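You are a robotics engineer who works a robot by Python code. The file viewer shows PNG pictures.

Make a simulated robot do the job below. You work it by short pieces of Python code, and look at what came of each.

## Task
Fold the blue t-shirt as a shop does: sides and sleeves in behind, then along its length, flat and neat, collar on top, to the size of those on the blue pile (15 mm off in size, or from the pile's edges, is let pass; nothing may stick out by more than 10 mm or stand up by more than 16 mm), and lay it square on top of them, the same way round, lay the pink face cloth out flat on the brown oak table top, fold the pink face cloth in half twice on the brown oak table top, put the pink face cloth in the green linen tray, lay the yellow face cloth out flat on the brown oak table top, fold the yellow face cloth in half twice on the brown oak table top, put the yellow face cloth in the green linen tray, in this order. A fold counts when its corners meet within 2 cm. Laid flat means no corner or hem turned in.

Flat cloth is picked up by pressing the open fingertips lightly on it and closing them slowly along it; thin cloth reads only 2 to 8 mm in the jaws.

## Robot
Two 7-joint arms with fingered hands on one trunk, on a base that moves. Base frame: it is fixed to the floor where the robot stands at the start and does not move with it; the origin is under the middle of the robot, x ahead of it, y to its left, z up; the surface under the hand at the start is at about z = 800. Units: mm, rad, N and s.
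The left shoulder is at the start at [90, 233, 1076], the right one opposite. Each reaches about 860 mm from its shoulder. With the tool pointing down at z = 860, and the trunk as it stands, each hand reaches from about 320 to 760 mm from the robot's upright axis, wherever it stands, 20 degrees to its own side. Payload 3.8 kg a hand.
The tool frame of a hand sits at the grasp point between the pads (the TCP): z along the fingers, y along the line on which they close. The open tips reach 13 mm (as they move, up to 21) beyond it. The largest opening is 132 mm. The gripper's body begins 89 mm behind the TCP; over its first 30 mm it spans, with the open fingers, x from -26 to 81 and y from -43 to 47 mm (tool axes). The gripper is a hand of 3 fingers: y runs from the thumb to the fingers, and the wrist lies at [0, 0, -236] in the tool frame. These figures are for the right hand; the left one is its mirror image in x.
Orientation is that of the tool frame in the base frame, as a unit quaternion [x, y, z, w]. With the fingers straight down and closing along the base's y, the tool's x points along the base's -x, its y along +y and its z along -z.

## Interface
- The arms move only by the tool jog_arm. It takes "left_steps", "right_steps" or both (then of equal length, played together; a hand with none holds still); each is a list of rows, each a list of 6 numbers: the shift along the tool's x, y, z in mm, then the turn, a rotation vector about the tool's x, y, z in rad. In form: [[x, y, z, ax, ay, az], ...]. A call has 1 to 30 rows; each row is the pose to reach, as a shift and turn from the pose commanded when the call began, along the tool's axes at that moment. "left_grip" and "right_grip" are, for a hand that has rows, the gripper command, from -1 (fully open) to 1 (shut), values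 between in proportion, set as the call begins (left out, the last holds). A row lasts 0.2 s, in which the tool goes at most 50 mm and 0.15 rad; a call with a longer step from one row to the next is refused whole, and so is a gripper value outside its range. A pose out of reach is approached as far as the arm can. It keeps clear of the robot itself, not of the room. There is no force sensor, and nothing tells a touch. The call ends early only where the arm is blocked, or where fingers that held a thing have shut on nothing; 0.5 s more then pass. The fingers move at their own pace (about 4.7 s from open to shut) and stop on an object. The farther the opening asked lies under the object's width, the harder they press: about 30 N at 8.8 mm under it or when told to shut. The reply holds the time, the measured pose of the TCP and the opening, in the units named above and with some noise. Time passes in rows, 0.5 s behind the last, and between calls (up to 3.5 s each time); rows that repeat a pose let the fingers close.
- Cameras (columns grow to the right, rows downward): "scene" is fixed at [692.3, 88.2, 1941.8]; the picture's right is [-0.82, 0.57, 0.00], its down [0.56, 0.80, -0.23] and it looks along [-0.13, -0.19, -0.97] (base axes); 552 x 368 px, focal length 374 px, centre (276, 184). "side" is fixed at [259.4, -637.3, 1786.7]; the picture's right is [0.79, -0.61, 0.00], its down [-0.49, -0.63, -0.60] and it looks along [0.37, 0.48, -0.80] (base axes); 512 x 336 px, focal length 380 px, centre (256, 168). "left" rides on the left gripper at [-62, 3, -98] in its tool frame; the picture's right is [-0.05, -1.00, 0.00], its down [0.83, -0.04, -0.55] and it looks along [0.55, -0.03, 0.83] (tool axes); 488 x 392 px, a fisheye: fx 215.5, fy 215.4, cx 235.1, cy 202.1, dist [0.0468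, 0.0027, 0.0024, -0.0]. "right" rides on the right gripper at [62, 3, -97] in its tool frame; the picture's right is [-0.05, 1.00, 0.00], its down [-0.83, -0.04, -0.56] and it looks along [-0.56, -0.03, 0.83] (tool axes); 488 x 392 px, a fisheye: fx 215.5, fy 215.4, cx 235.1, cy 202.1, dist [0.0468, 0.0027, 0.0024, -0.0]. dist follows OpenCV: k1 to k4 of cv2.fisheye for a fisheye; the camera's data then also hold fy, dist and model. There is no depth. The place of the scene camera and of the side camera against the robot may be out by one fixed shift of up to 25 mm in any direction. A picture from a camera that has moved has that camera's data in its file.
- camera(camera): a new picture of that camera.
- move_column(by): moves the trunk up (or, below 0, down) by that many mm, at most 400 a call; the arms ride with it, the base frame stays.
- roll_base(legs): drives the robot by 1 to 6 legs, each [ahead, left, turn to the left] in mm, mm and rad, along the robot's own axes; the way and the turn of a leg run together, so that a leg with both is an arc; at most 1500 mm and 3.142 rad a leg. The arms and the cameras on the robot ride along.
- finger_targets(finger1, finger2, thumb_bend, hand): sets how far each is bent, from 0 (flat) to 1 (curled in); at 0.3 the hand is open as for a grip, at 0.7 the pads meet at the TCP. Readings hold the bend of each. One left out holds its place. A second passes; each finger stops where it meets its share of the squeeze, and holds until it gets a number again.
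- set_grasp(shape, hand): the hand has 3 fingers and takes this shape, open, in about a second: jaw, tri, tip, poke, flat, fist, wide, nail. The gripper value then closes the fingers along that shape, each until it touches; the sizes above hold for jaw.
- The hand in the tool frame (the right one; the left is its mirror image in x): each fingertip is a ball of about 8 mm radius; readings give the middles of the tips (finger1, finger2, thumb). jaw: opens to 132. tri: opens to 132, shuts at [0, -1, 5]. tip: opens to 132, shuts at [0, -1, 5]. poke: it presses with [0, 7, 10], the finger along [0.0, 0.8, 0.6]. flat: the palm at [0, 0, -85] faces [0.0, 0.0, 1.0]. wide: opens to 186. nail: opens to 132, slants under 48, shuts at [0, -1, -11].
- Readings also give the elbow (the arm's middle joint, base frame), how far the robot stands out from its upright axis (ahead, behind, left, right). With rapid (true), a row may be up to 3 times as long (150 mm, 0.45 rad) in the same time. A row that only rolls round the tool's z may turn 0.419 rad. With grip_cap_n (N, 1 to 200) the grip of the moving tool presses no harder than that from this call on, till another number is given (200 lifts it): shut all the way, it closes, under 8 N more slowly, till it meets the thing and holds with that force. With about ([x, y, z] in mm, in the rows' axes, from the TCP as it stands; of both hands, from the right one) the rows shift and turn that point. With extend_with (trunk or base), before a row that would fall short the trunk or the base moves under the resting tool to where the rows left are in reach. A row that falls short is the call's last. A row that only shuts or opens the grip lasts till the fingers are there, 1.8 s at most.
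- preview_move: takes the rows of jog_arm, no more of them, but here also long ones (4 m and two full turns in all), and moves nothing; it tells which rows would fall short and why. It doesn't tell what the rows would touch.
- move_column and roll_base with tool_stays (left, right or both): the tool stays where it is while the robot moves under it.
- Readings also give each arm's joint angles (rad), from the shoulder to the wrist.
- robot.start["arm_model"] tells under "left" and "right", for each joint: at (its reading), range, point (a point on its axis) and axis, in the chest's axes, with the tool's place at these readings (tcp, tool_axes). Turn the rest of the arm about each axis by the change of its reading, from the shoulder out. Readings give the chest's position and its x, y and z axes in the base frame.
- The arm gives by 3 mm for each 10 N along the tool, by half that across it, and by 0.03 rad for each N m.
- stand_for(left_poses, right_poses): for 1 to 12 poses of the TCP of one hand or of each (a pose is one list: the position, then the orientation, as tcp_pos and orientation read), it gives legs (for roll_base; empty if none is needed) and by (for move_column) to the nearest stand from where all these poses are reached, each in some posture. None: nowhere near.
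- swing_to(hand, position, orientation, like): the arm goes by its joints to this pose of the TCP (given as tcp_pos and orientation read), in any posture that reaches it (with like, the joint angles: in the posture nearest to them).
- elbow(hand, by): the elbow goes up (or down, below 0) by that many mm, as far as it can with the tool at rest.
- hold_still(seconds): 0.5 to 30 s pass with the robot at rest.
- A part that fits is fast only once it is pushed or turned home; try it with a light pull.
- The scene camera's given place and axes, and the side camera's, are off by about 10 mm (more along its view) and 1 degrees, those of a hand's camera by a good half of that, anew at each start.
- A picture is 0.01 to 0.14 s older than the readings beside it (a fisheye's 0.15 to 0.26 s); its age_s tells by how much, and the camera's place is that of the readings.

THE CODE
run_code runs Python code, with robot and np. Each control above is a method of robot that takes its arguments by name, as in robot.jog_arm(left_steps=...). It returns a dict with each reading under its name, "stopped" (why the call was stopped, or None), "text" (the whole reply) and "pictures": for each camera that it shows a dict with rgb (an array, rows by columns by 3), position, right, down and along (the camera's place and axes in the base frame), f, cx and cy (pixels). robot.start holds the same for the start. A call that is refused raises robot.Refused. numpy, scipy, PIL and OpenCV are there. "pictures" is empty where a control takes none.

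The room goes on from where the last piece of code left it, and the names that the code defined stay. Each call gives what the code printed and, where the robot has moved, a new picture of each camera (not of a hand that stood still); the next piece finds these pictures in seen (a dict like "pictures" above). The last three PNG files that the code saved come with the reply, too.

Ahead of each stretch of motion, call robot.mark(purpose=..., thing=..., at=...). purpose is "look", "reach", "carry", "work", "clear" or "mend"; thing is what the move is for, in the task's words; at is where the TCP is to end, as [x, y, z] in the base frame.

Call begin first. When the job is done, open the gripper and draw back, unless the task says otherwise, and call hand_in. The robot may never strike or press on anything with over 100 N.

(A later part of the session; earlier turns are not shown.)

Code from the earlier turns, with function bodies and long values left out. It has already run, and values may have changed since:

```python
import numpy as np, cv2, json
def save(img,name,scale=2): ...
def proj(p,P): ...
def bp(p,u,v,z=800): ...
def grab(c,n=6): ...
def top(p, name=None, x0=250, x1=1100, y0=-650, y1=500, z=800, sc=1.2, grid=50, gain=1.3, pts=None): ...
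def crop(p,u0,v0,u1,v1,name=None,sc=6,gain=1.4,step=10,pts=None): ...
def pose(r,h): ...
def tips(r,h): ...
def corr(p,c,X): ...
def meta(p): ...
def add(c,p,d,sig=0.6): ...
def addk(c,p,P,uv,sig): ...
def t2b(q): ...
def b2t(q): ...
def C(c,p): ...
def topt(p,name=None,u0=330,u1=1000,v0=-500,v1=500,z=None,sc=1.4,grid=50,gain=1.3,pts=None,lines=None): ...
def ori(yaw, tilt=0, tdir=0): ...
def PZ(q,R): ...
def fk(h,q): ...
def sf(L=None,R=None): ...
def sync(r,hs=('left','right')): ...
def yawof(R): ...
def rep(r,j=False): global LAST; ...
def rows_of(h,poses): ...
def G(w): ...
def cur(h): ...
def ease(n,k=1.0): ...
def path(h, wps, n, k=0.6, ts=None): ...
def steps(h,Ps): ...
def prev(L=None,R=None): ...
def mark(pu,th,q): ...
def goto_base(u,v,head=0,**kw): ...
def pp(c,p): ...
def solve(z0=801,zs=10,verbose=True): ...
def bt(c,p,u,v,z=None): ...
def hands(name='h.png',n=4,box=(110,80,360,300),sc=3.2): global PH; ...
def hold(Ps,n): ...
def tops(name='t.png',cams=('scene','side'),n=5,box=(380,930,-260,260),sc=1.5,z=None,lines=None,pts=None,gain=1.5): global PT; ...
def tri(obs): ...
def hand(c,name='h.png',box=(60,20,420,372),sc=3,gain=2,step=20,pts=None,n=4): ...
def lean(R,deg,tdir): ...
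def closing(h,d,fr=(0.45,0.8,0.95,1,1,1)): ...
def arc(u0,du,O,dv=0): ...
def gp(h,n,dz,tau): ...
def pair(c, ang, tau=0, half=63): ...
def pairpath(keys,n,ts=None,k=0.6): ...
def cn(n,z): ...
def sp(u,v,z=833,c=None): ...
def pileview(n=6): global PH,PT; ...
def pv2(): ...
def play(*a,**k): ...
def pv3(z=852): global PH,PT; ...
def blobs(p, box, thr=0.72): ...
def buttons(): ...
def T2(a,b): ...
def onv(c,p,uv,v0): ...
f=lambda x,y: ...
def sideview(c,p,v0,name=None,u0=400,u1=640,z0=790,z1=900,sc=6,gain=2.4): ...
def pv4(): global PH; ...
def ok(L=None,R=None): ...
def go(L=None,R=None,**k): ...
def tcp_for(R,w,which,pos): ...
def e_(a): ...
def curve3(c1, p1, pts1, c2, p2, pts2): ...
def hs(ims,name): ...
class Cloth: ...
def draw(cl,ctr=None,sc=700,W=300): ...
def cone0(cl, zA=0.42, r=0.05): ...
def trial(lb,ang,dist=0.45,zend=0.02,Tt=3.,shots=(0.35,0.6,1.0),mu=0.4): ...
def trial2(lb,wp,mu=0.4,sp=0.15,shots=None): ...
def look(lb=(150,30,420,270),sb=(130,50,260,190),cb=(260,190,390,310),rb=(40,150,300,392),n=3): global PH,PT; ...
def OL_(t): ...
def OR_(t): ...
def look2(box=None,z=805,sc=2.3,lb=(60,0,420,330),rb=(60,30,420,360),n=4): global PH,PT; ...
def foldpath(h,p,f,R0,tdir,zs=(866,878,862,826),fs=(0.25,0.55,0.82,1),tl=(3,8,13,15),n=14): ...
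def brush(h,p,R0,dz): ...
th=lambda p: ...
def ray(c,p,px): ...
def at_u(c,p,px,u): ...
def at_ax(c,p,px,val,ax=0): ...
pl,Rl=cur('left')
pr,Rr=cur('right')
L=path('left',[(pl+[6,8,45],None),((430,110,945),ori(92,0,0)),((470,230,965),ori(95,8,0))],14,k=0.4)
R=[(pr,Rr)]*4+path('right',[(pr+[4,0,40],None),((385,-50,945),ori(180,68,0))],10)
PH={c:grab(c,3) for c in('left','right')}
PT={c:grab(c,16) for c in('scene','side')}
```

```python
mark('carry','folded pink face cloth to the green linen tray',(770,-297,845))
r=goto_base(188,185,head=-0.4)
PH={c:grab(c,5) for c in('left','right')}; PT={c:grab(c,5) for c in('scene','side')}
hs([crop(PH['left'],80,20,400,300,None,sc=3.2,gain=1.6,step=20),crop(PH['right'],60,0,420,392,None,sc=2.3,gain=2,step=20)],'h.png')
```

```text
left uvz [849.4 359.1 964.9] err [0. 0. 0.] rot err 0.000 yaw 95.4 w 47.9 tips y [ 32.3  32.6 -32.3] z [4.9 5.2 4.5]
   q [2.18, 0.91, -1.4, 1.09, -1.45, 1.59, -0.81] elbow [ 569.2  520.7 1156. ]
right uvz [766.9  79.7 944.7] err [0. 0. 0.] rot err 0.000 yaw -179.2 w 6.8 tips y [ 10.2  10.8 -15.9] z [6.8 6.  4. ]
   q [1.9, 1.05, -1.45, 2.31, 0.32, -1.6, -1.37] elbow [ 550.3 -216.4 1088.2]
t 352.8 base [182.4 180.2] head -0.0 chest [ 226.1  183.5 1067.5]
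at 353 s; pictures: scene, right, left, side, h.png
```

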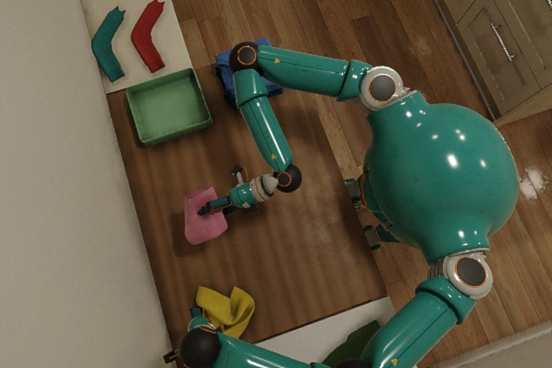

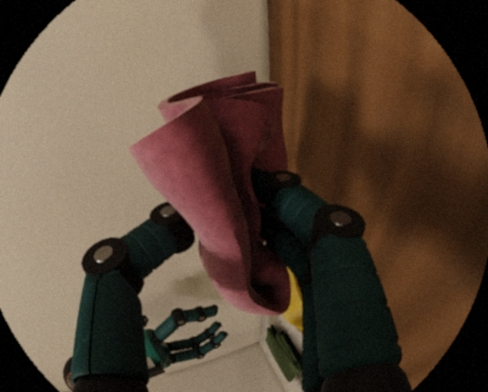

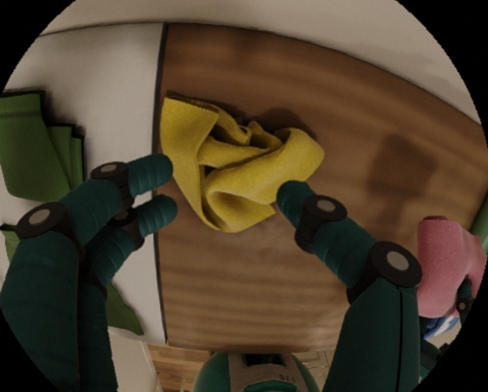

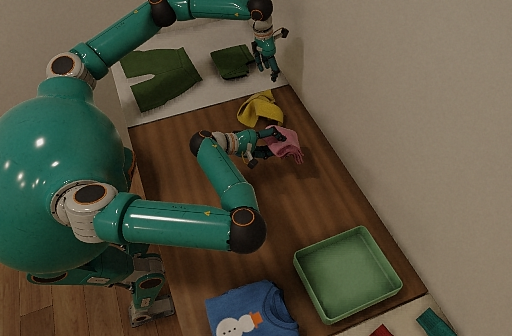

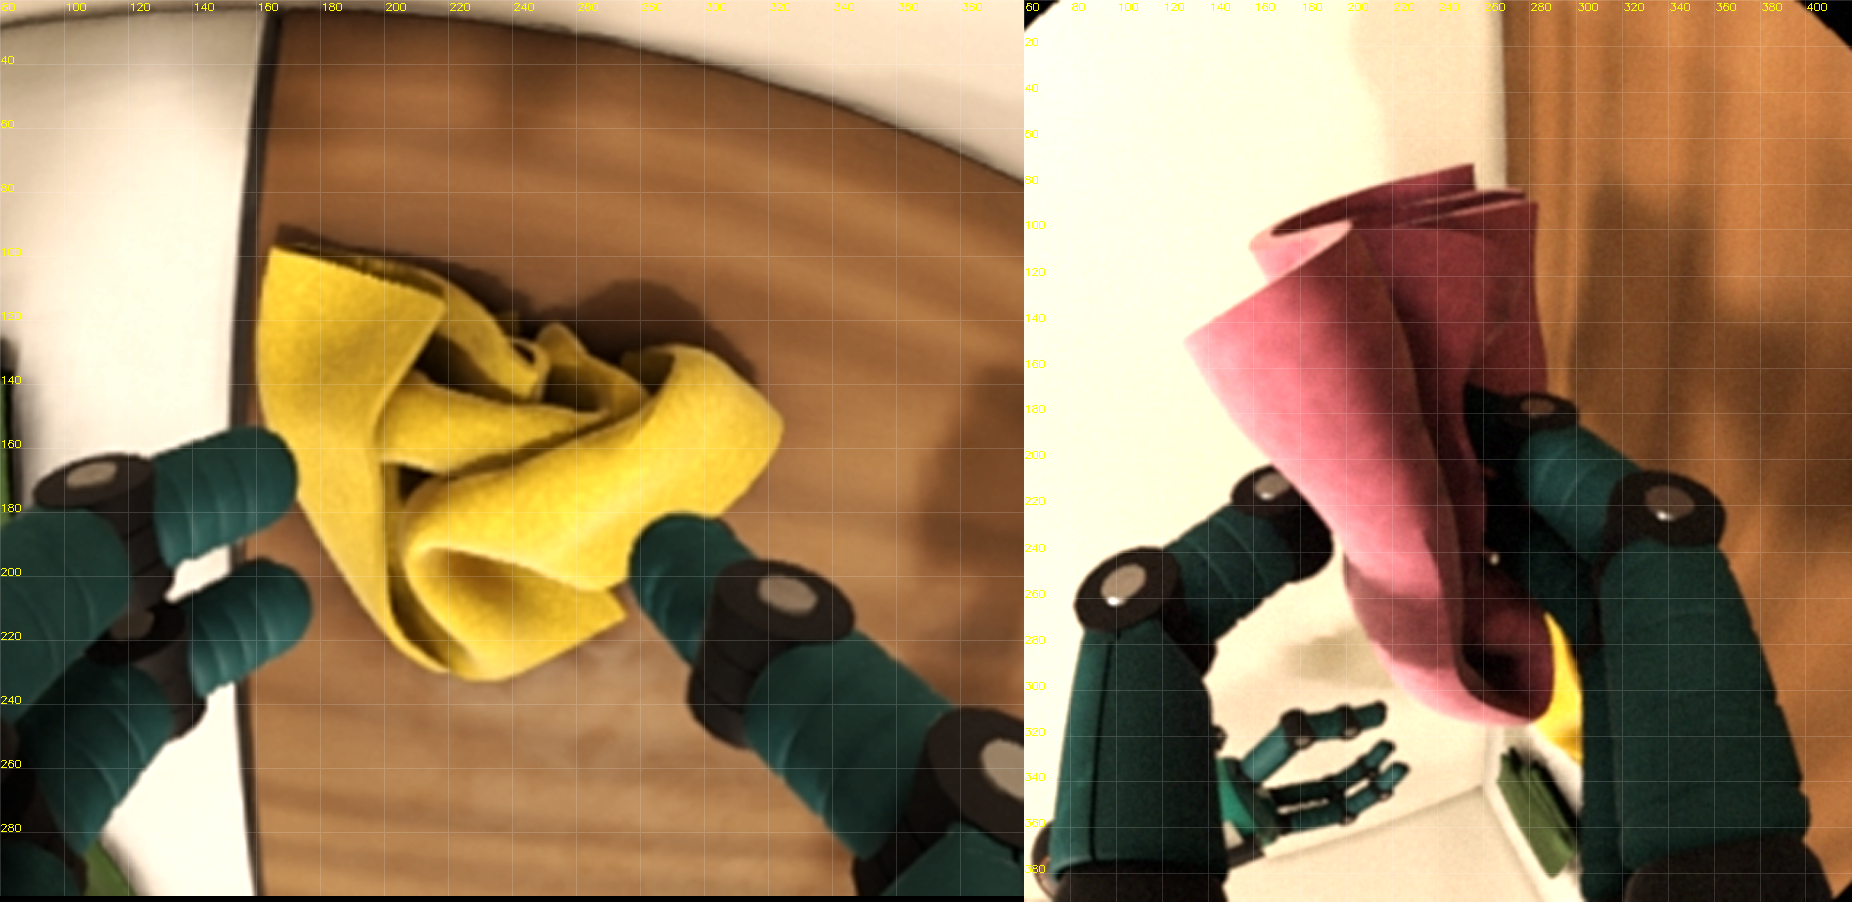

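```python
PY1={c:grab(c,10) for c in('left','scene','side')}
pr,Rr=cur('right')
def tool_of(q): return Rr.inv().apply(t2b(q)-t2b(pr))
pc=C('right',PH['right'])
o=Rr.inv().apply(pc['position']-t2b(pr))
for nm,px,x in (('PIP',(341,221),22),('DIP',(286,177),21),('prox outer',(398,330),12),('prox outer',(402,360),12),('thumb PIP',(102,255),11)):
    d=Rr.inv().apply(ray(pc,*px)); print(nm,(o+d*(x-o[0])/d[0]).round(0))
hs([crop(PT['side'],250,110,320,180,None,sc=12,gain=1.7,step=5),crop(PT['scene'],170,175,245,255,None,sc=11,gain=1.7,step=5)],'t.png')
```

```text
PIP [ 22.  37. -45.]
DIP [ 21.  26. -12.]
prox outer [ 12.  45. -79.]
prox outer [ 12.  42. -87.]
thumb PIP [ 11. -47. -46.]
at 353 s; pictures: t.png
```

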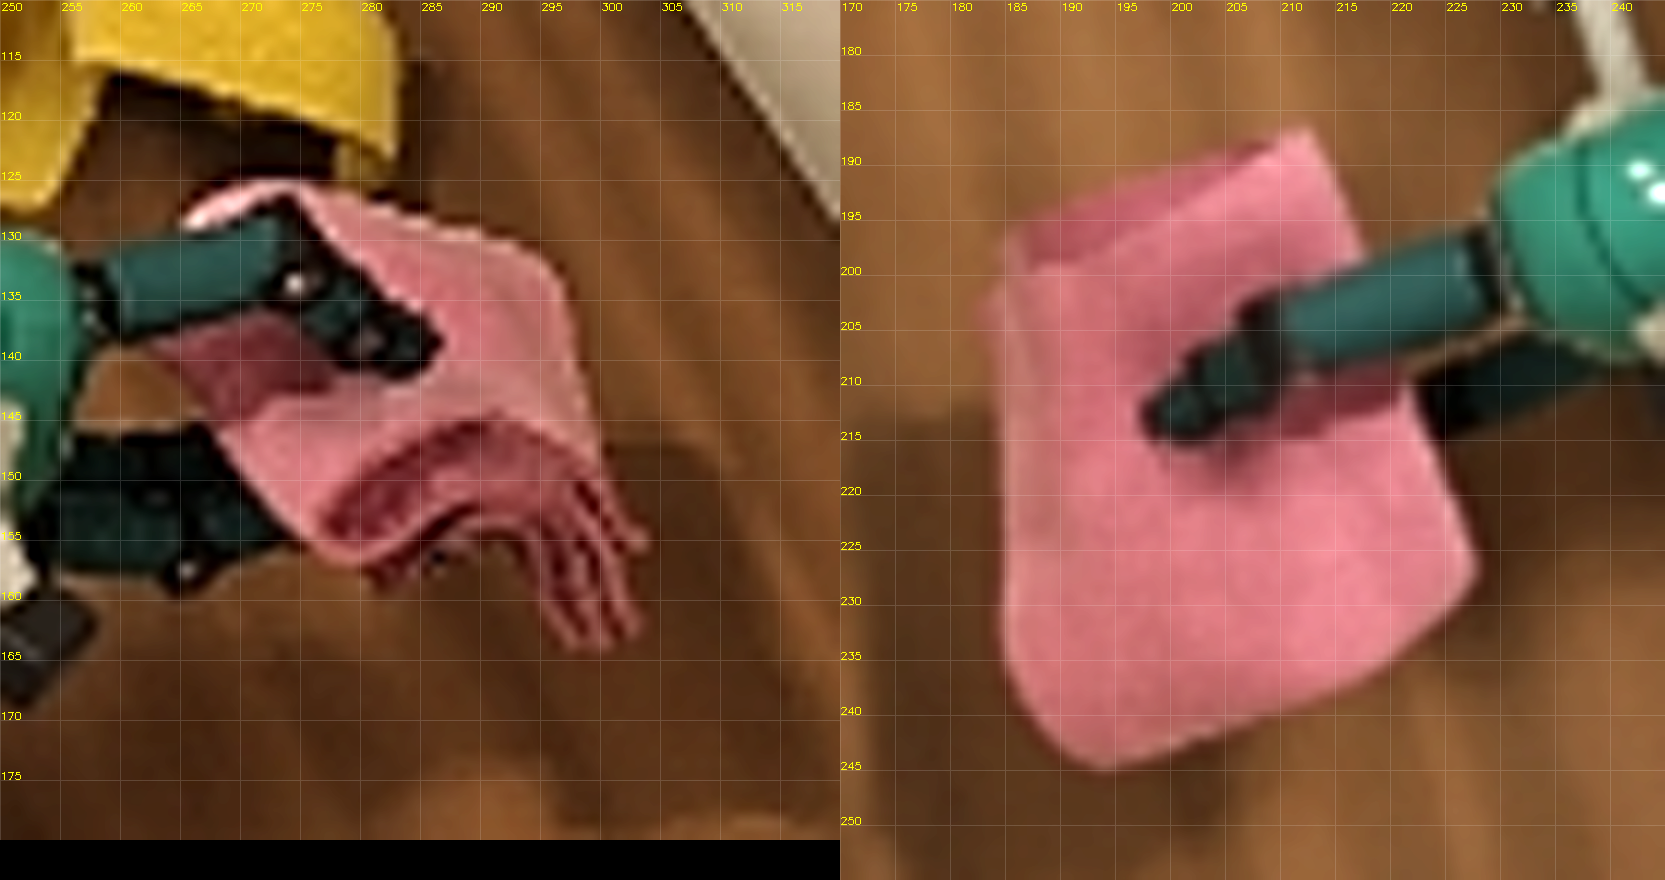

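```python
def TT(*obs): return b2t(tri([(c,(PH if c in('left','right') else PT)[c],px) for c,px in obs]))
print('A',TT(('right',(255,71)),('side',(302.5,163))).round(0)-pr)
print('C',TT(('right',(283,88)),('side',(297,164))).round(0)-pr)
print('upper tube',TT(('right',(131,147)),('side',(277,155)),('scene',(212,186.5))).round(0)-pr)
print('spine near',TT(('right',(280,312)),('scene',(227.5,227))).round(0)-pr)
for z in (880,900,920): print('spine far',(bt('scene',PT['scene'],193,244.5,z)-pr).round(0))
def jointpos(p,Rr,w):
    k=(w-10)/2
    pts={'tip':(11+k,6,8),'DIP':(26+k*.85,-12,10),'PIP':(37+k*.55,-45,11),'base':(33,-89,12),'body':(47,-89,0),'body2':(47,-119,0),'wrist':(0,-236,55)}
    return {n:np.r_[(p+b2t(Rr.apply([0,y,z])))[[0,2]],rad].round(0) for n,(y,z,rad) in pts.items()}
for t,p in((60,(800,-297,850)),(50,(775,-297,835)),(45,(775,-297,832))):
    print(t,jointpos(np.array(p,float),ori(180,t,0),10)); print('  ',jointpos(np.array(p,float),ori(180,t,0),34))
```

```text
A [ 45.1 -63.7 -38.7]
C [ 34.1 -52.7 -52.7]
upper tube [-36.9 -53.7  33.3]
spine near [-40.9  53.3 -10.7]
spine far [ 67.  61. -65.]
spine far [ 63.  63. -45.]
spine far [ 60.  66. -25.]
60 {'tip': array([800., 837.,   8.]), 'DIP': array([777., 833.,  10.]), 'PIP': array([743., 840.,  11.]), 'base': array([706., 866.,  12.]), 'body': array([699., 854.,   0.]), 'body2': array([673., 869.,   0.]), 'wrist': array([596., 968.,  55.])}
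   {'tip': array([794., 827.,   8.]), 'DIP': array([772., 825.,  10.]), 'PIP': array([739., 835.,  11.]), 'base': array([706., 866.,  12.]), 'body': array([699., 854.,   0.]), 'body2': array([673., 869.,   0.]), 'wrist': array([596., 968.,  55.])}
50 {'tip': array([773., 823.,   8.]), 'DIP': array([749., 823.,  10.]), 'PIP': array([717., 836.,  11.]), 'base': array([686., 867.,  12.]), 'body': array([677., 856.,   0.]), 'body2': array([654., 875.,   0.]), 'wrist': array([594., 987.,  55.])}
   {'tip': array([765., 814.,   8.]), 'DIP': array([743., 815.,  10.]), 'PIP': array([713., 831.,  11.]), 'base': array([686., 867.,  12.]), 'body': array([677., 856.,   0.]), 'body2': array([654., 875.,   0.]), 'wrist': array([594., 987.,  55.])}
45 {'tip': array([771., 820.,   8.]), 'DIP': array([748., 822.,  10.]), 'PIP': array([717., 838.,  11.]), 'base': array([689., 872.,  12.]), 'body': array([679., 862.,   0.]), 'body2': array([658., 883.,   0.]), 'wrist': array([608., 999.,  55.])}
   {'tip': array([763., 811.,   8.]), 'DIP': array([741., 815.,  10.]), 'PIP': array([712., 833.,  11.]), 'base': array([689., 872.,  12.]), 'body': array([679., 862.,   0.]), 'body2': array([658., 883.,   0.]), 'wrist': array([608., 999.,  55.])}
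at 353 s; pictures: none, as the robot has not moved
```

```python
R=path('right',[((785,-110,950),ori(181,68,1)),((815,-270,935),None),((824,-296,895),None),((825,-296,870),None)],17,k=0.45)
print([p.round(0) for p,_ in R])
print(ok(None,R+path(R[-1],[((826,-296,858),None),((785,-296,841),ori(181,55,1)),((795,-296,835),ori(181,52,1))],10)))
mark('carry','folded pink face cloth into the green linen tray',(795,-296,835))
r=go(None,R)
PH={c:grab(c,4) for c in('right',)}; PT={c:grab(c,8) for c in('scene','side')}
hs([crop(PH['right'],100,0,420,392,None,sc=2.3,gain=2,step=20),crop(PT['side'],270,205,410,335,None,sc=7,gain=1.7,step=10)],'h.png')
hs([topt(C(c,PT[c]),None,660,950,-430,-160,z=849,sc=3.0,grid=20,gain=1.35) for c in('scene','side')],'t.png')
```

```text
[array([768.,  66., 946.]), array([769.,  50., 947.]), array([770.,  32., 948.]), array([772.,   9., 949.]), array([774., -17., 949.]), array([777., -47., 950.]), array([781., -80., 950.]), array([ 786., -115.,  950.]), array([ 791., -153.,  949.]), array([ 798., -192.,  947.]), array([ 805., -226.,  943.]), array([ 811., -253.,  939.]), array([ 816., -272.,  934.]), array([ 821., -288.,  918.]), array([ 824., -296.,  899.]), array([ 825., -296.,  885.]), array([ 825., -296.,  870.])]
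True
left uvz [849.5 359.2 965.2] err [0.1 0.  0.3] rot err 0.002 yaw 95.4 w 47.9 tips y [ 32.3  32.6 -32.3] z [4.9 5.2 4.5]
right uvz [ 824.7 -296.3  870.4] err [-0.3 -0.3  0.4] rot err 0.005 yaw -179.7 w 6.8 tips y [ 10.2  10.8 -15.9] z [6.8 6.  4. ]
t 356.8 base [182.7 180.3] head -0.0 chest [ 226.1  183.5 1067.5]
at 357 s; pictures: scene, right, side, h.png, t.png
```

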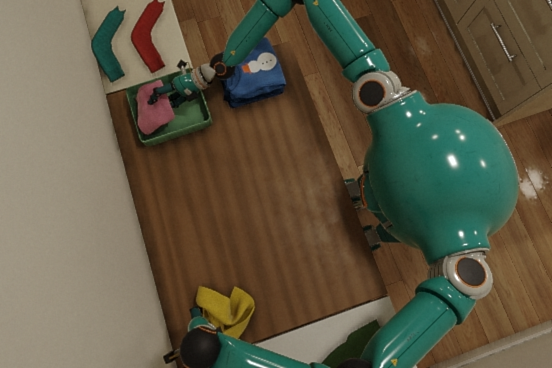

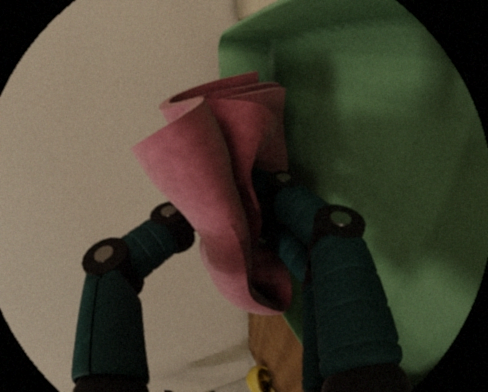

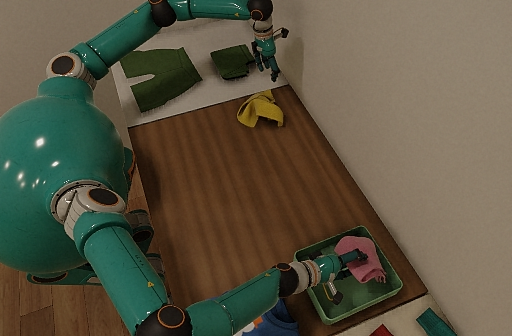

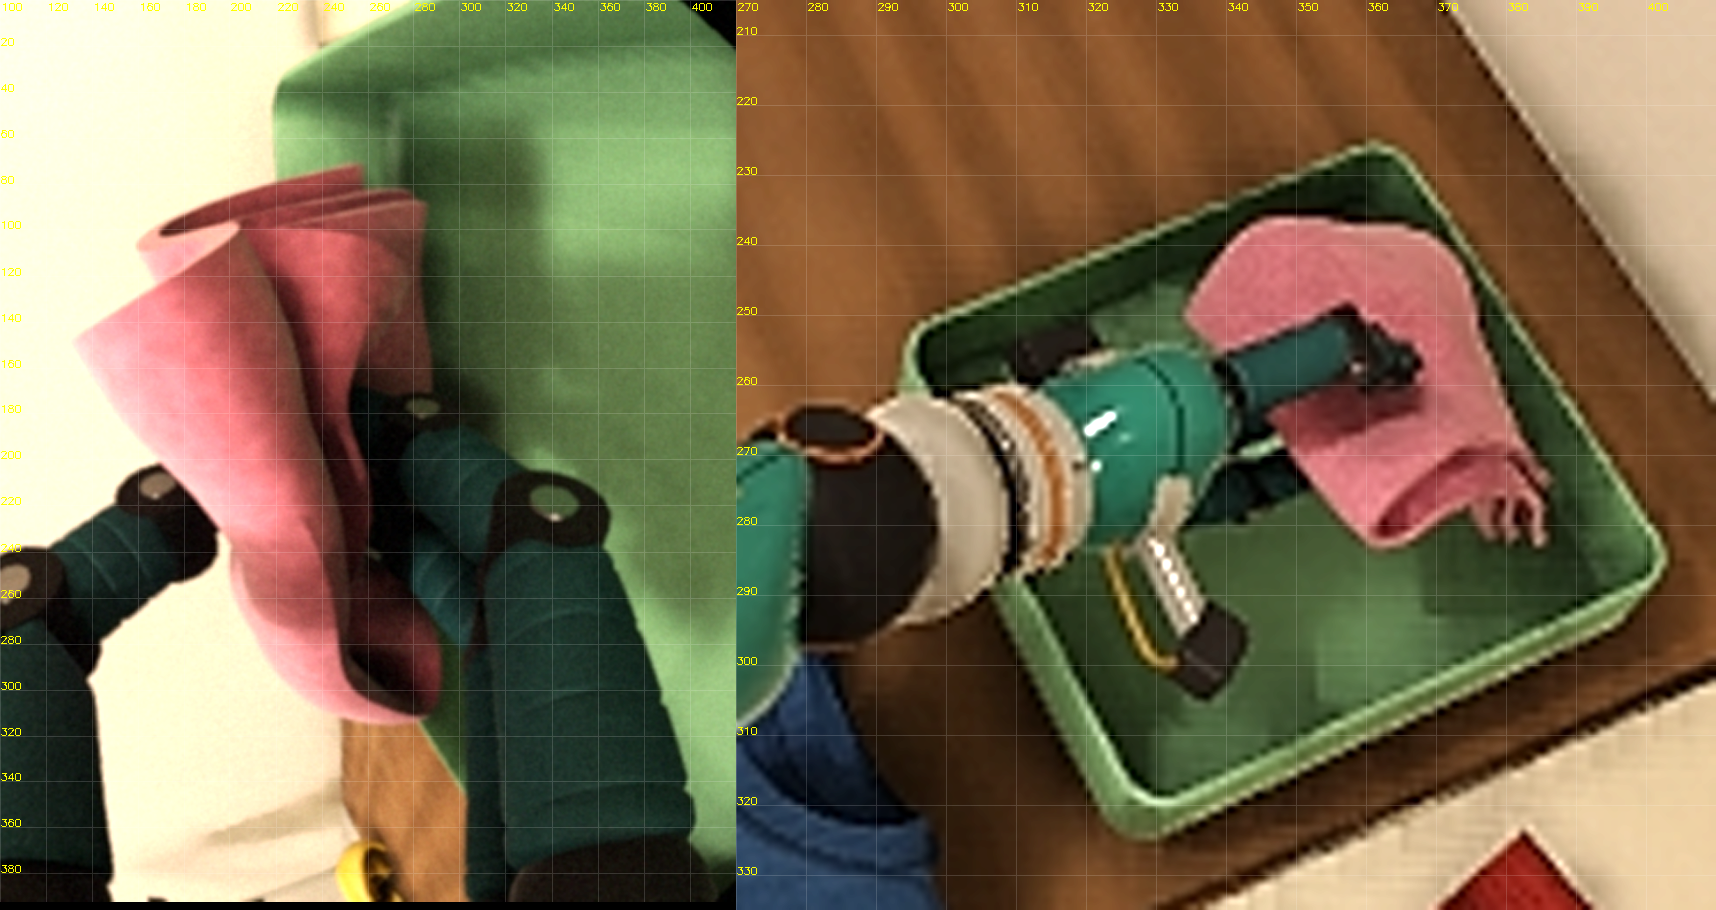

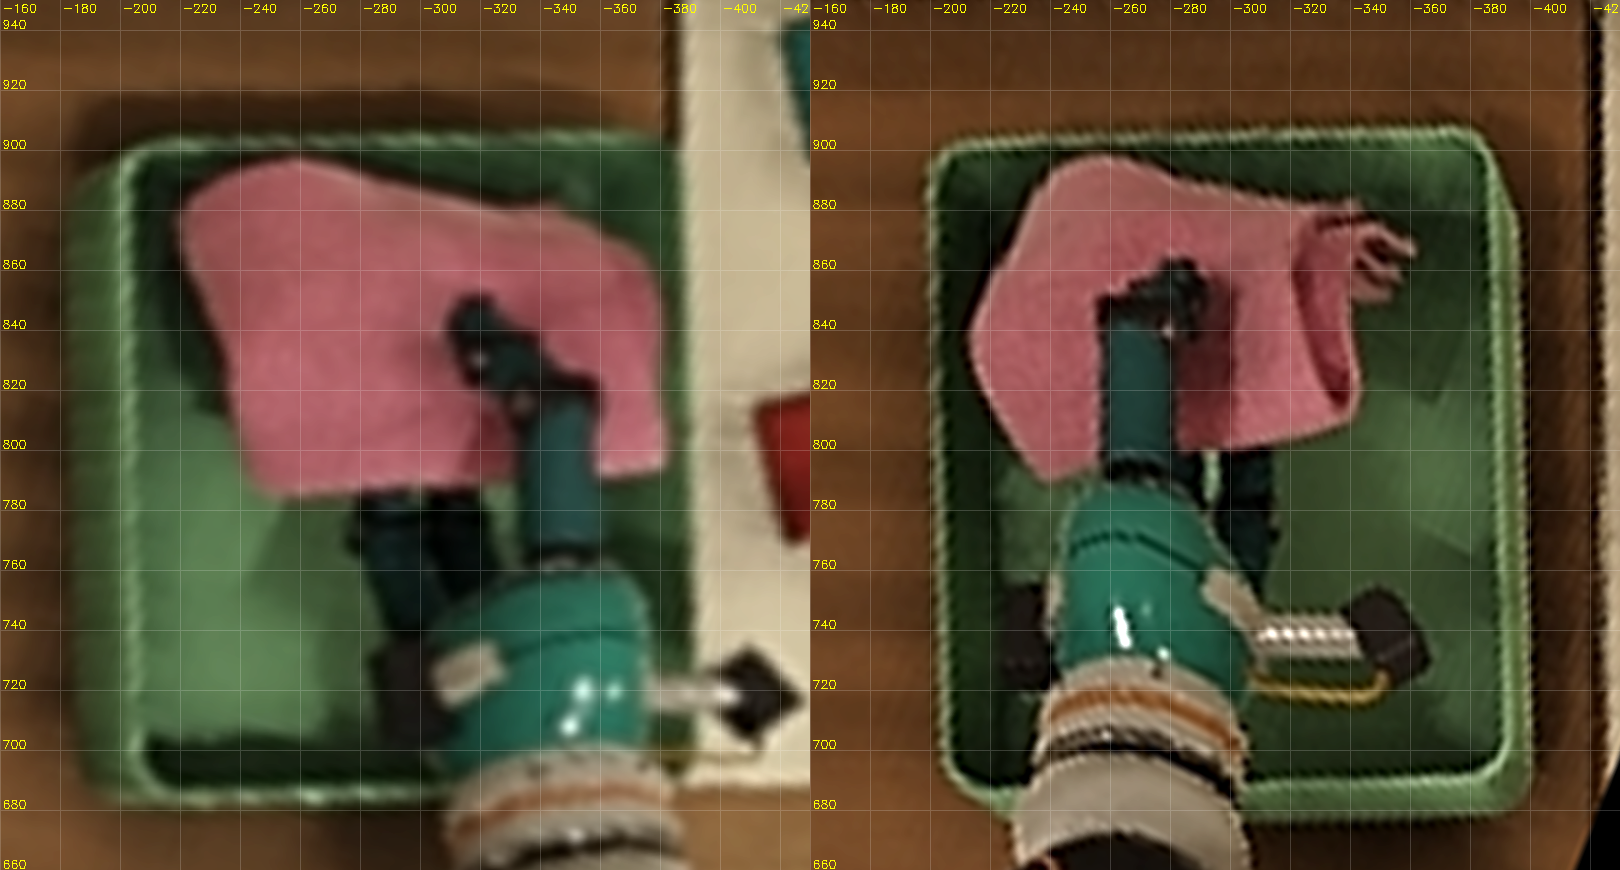

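```python
O=lambda t:ori(181,t,1)
R=path('right',[((824,-296,859),O(67)),((809,-296,854),O(63)),((794,-296,849.5),O(56)),((779,-296,843),O(50)),((790,-296,836),O(49))],14,ts=(0,2,4.5,7,10,12.5),k=0.3)
mark('carry','folded pink face cloth into the green linen tray',R[-1][0])
r=go(None,R)
def looktray(z=820):
    global PH,PT
    PH={c:grab(c,4) for c in('right',)}; PT={c:grab(c,8) for c in('scene','side')}
    hs([crop(PH['right'],60,0,420,392,None,sc=2.3,gain=2,step=20),crop(PT['side'],270,205,410,335,None,sc=7,gain=1.7,step=10)],'h.png')
    hs([topt(C(c,PT[c]),None,660,950,-430,-160,z=z,sc=3.0,grid=20,gain=1.35) for c in('scene','side')],'t.png')
looktray()
```

```text
left uvz [849.5 359.2 965.1] err [0.1 0.  0.2] rot err 0.002 yaw 95.4 w 47.9 tips y [ 32.3  32.6 -32.3] z [4.9 5.2 4.5]
right uvz [ 789.9 -296.6  836.4] err [-0.1 -0.6  0.4] rot err 0.006 yaw -178.9 w 7.2 tips y [ 10.8  10.5 -14.9] z [7.3 7.  3.1]
t 360.6 base [182.7 180.3] head -0.0 chest [ 226.1  183.5 1067.5]
at 361 s; pictures: scene, right, side, h.png, t.png
```

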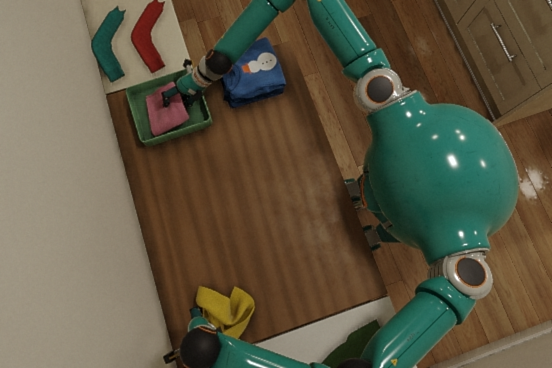

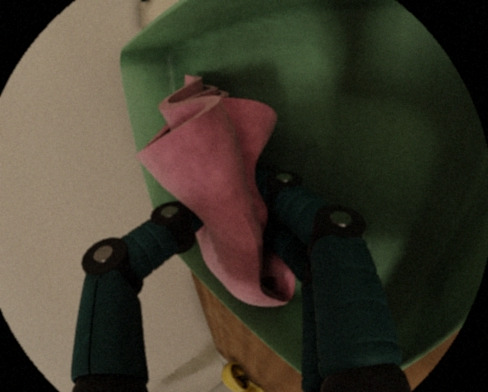

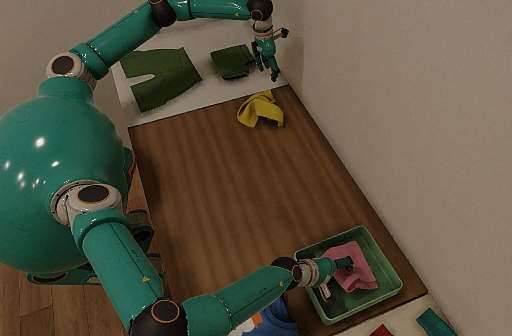

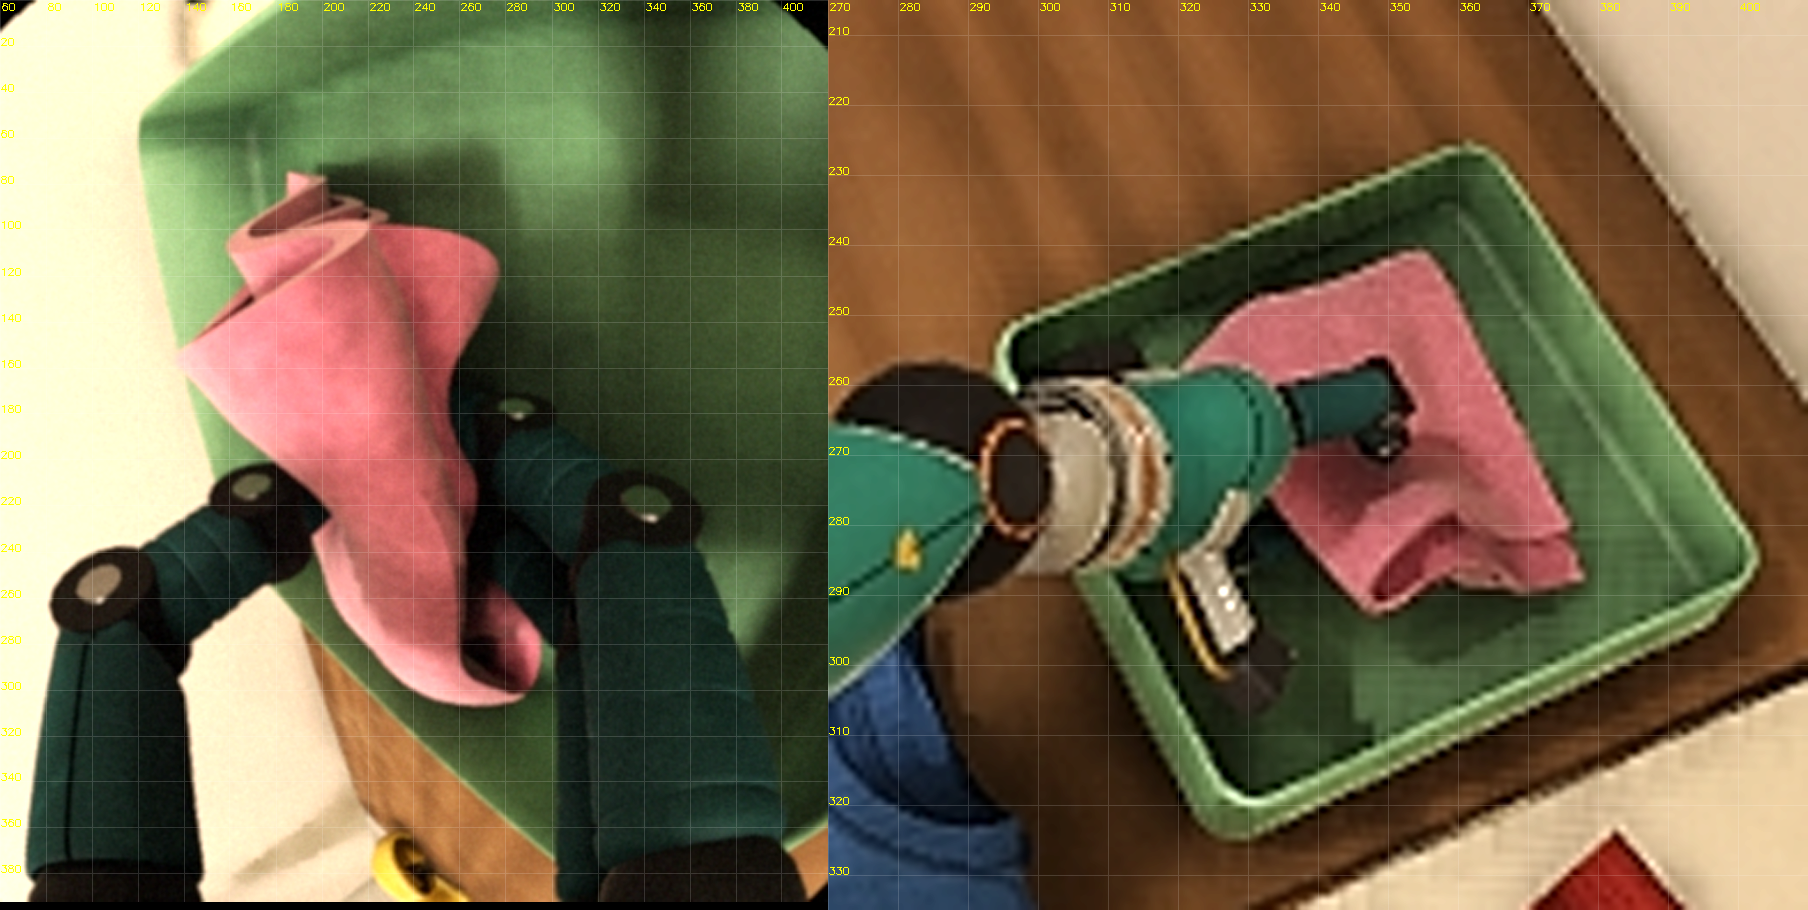

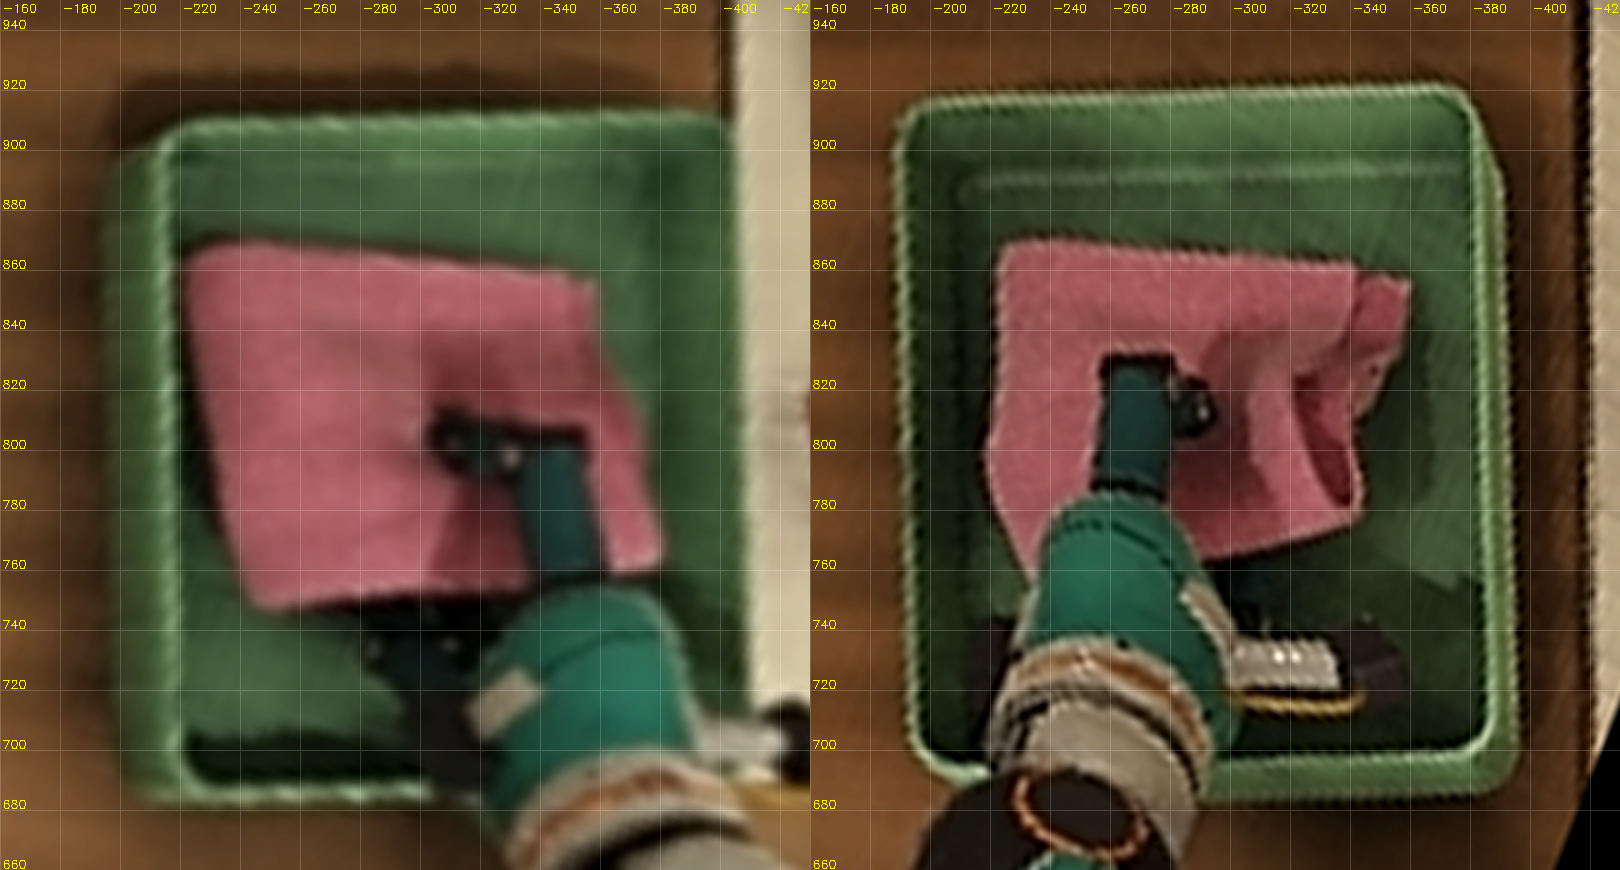

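```python
for px in((276,115),(272,106),(265,140),(293,290),(184,75),(200,77),(228,94)):
    print(px,[bt('right',PH['right'],*px,z).round(0) for z in(805,812,820)])
print(TT(('right',(184,75)),('side',(377.7,287.5))))
crop(PH['right'],160,50,320,210,'h.png',sc=6,gain=2.2,step=10);
```

```text
(276, 115) [array([ 786., -338.,  805.]), array([ 780., -340.,  812.]), array([ 774., -342.,  820.])]
(272, 106) [array([ 788., -343.,  805.]), array([ 783., -344.,  812.]), array([ 776., -346.,  820.])]
(265, 140) [array([ 793., -323.,  805.]), array([ 787., -326.,  812.]), array([ 780., -329.,  820.])]
(293, 290) [array([ 758., -215.,  805.]), array([ 755., -227.,  812.]), array([ 751., -240.,  820.])]
(184, 75) [array([ 876., -361.,  805.]), array([ 863., -361.,  812.]), array([ 849., -361.,  820.])]
(200, 77) [array([ 853., -359.,  805.]), array([ 842., -359.,  812.]), array([ 830., -359.,  820.])]
(228, 94) [array([ 823., -347.,  805.]), array([ 815., -348.,  812.]), array([ 805., -349.,  820.])]
[ 857.1 -359.8  815.9]
at 361 s; pictures: h.png
```

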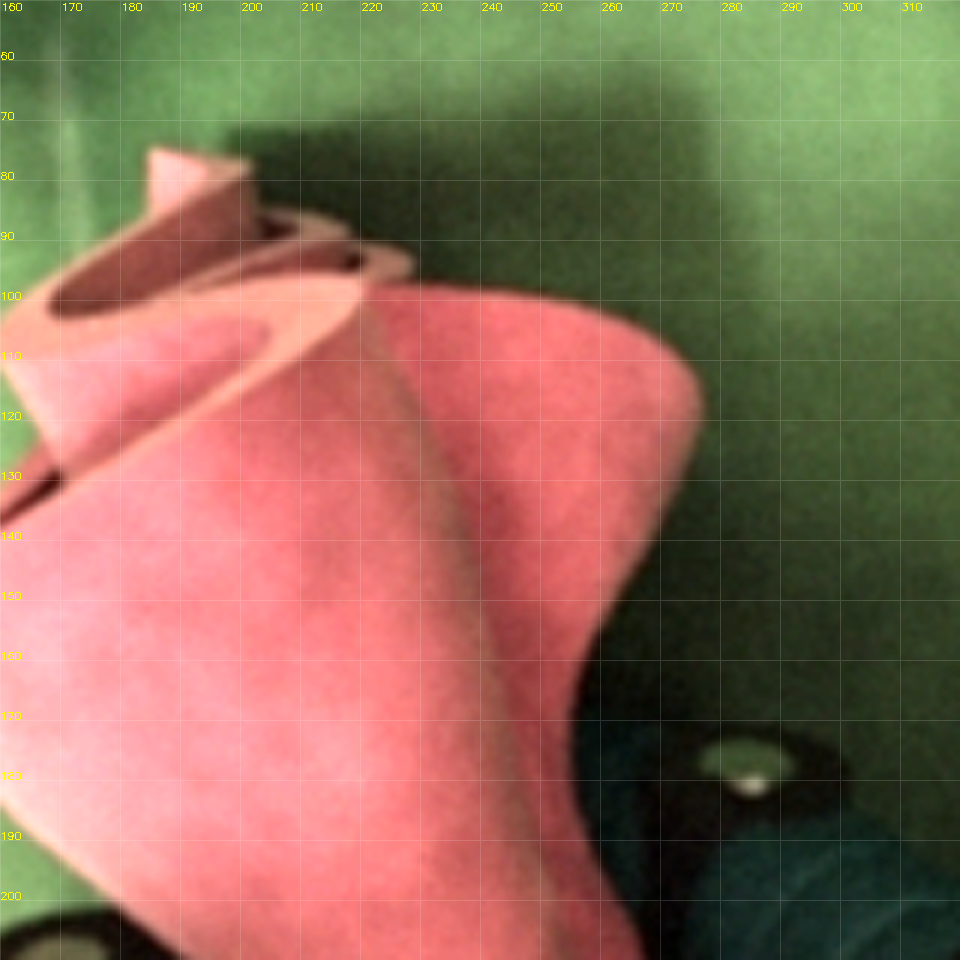

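```python
def release_rows(v,Fu,Fz,Tz,t0,wmax,yaw=181,w0=9,nrot=7,Tu=None,F1=None):
    # fingers start at (Fu,Fz0); thumb lands at Tu, then fingers draw back as the hand opens
    out=[]; n=int(np.ceil((wmax-w0)/5.6))+1
    wr_=lambda i:min(wmax,w0+5.6*i)
    tk=np.degrees(np.arcsin((Tz-Fz)/(wr_(nrot)+17)))
    Fk=Tu-(wr_(nrot)+17)*np.cos(np.radians(tk))
    for i in range(1,n+1):
        w=wr_(i)
        if i<=nrot:
            a=i/nrot; s=a*a*(3-2*a)*0.45+a*0.55
            Rk=ori(yaw,t0+(tk-t0)*s,yaw-180); F=(Fu+(Fk-Fu)*a**1.6,v,F1+(Fz-F1)*a)
            out.append((tcp_for(Rk,w,'fingers',F),Rk))
        else:
            Rk=ori(yaw,np.degrees(np.arcsin((Tz-Fz)/(w+17))),yaw-180)
            out.append((tcp_for(Rk,w,'thumb',(Tu,v,Tz)),Rk))
    return out
R1=path('right',[((802,-296,834),O(49))],3)
R2=release_rows(-296,799,817.5,827.5,49,86,Tu=838,F1=821.5)
for p,Rk in R2: print(p.round(1),round(np.degrees(np.arccos(-Rk.apply([0,0,1])[2])),1))
print(ok(None,R1+R2))
```

```text
[ 805.2 -295.9  835.3] 44.8
[ 806.5 -295.8  835.7] 39.1
[ 807.4 -295.7  835.2] 32.4
[ 807.9 -295.7  833.9] 25.4
[ 807.6 -295.6  831.9] 18.7
[ 806.6 -295.5  829.5] 13.0
[ 804.5 -295.5  827.4] 8.8
[ 801.9 -296.6  826.4] 8.1
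[ 799.1 -296.7  826.4] 7.5
[ 796.3 -296.7  826.4] 7.0
[ 793.5 -296.8  826.4] 6.6
[ 790.7 -296.8  826.4] 6.2
[ 788.  -296.9  826.4] 5.8
[ 785.9 -296.9  826.4] 5.6
[ 785.9 -296.9  826.4] 5.6
True
at 361 s; pictures: scene, side
```

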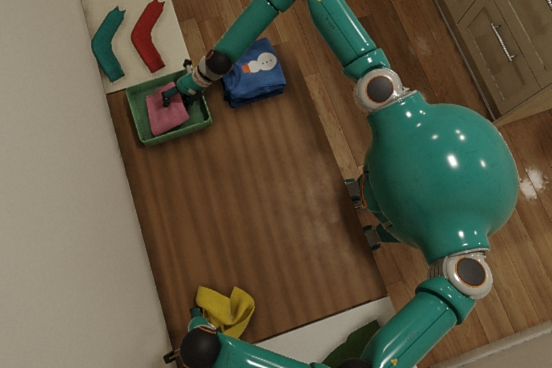

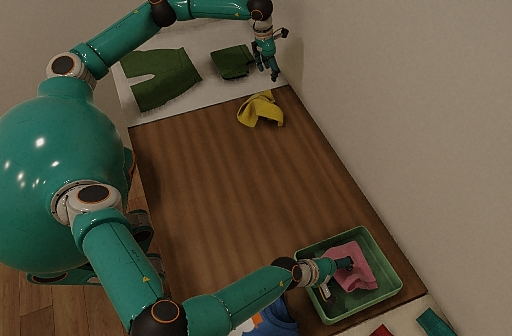

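```python
mark('carry','folded pink face cloth into the green linen tray',(802,-296,834))
r=go(None,R1,quiet=True)
R2=release_rows(-296,799,817.5,825.7,49,86,Tu=838,F1=821.5)
mark('clear','let go of the pink face cloth in the tray',R2[-1][0])
r=go(None,R2,wr=86)
looktray()
```

```text
left uvz [849.4 359.1 965.2] err [0.  0.  0.3] rot err 0.002 yaw 95.4 w 47.9 tips y [ 32.3  32.6 -32.3] z [4.9 5.2 4.5]
right uvz [ 785.5 -297.5  826. ] err [-0.4 -0.6  0.5] rot err 0.006 yaw -179.1 w 87.4 tips y [ 51.1  50.9 -51.8] z [4.7 5.2 4.6]
t 365.1 base [182.7 180.3] head -0.0 chest [ 226.   183.4 1067.6]
at 365 s; pictures: scene, right, side, h.png, t.png
```

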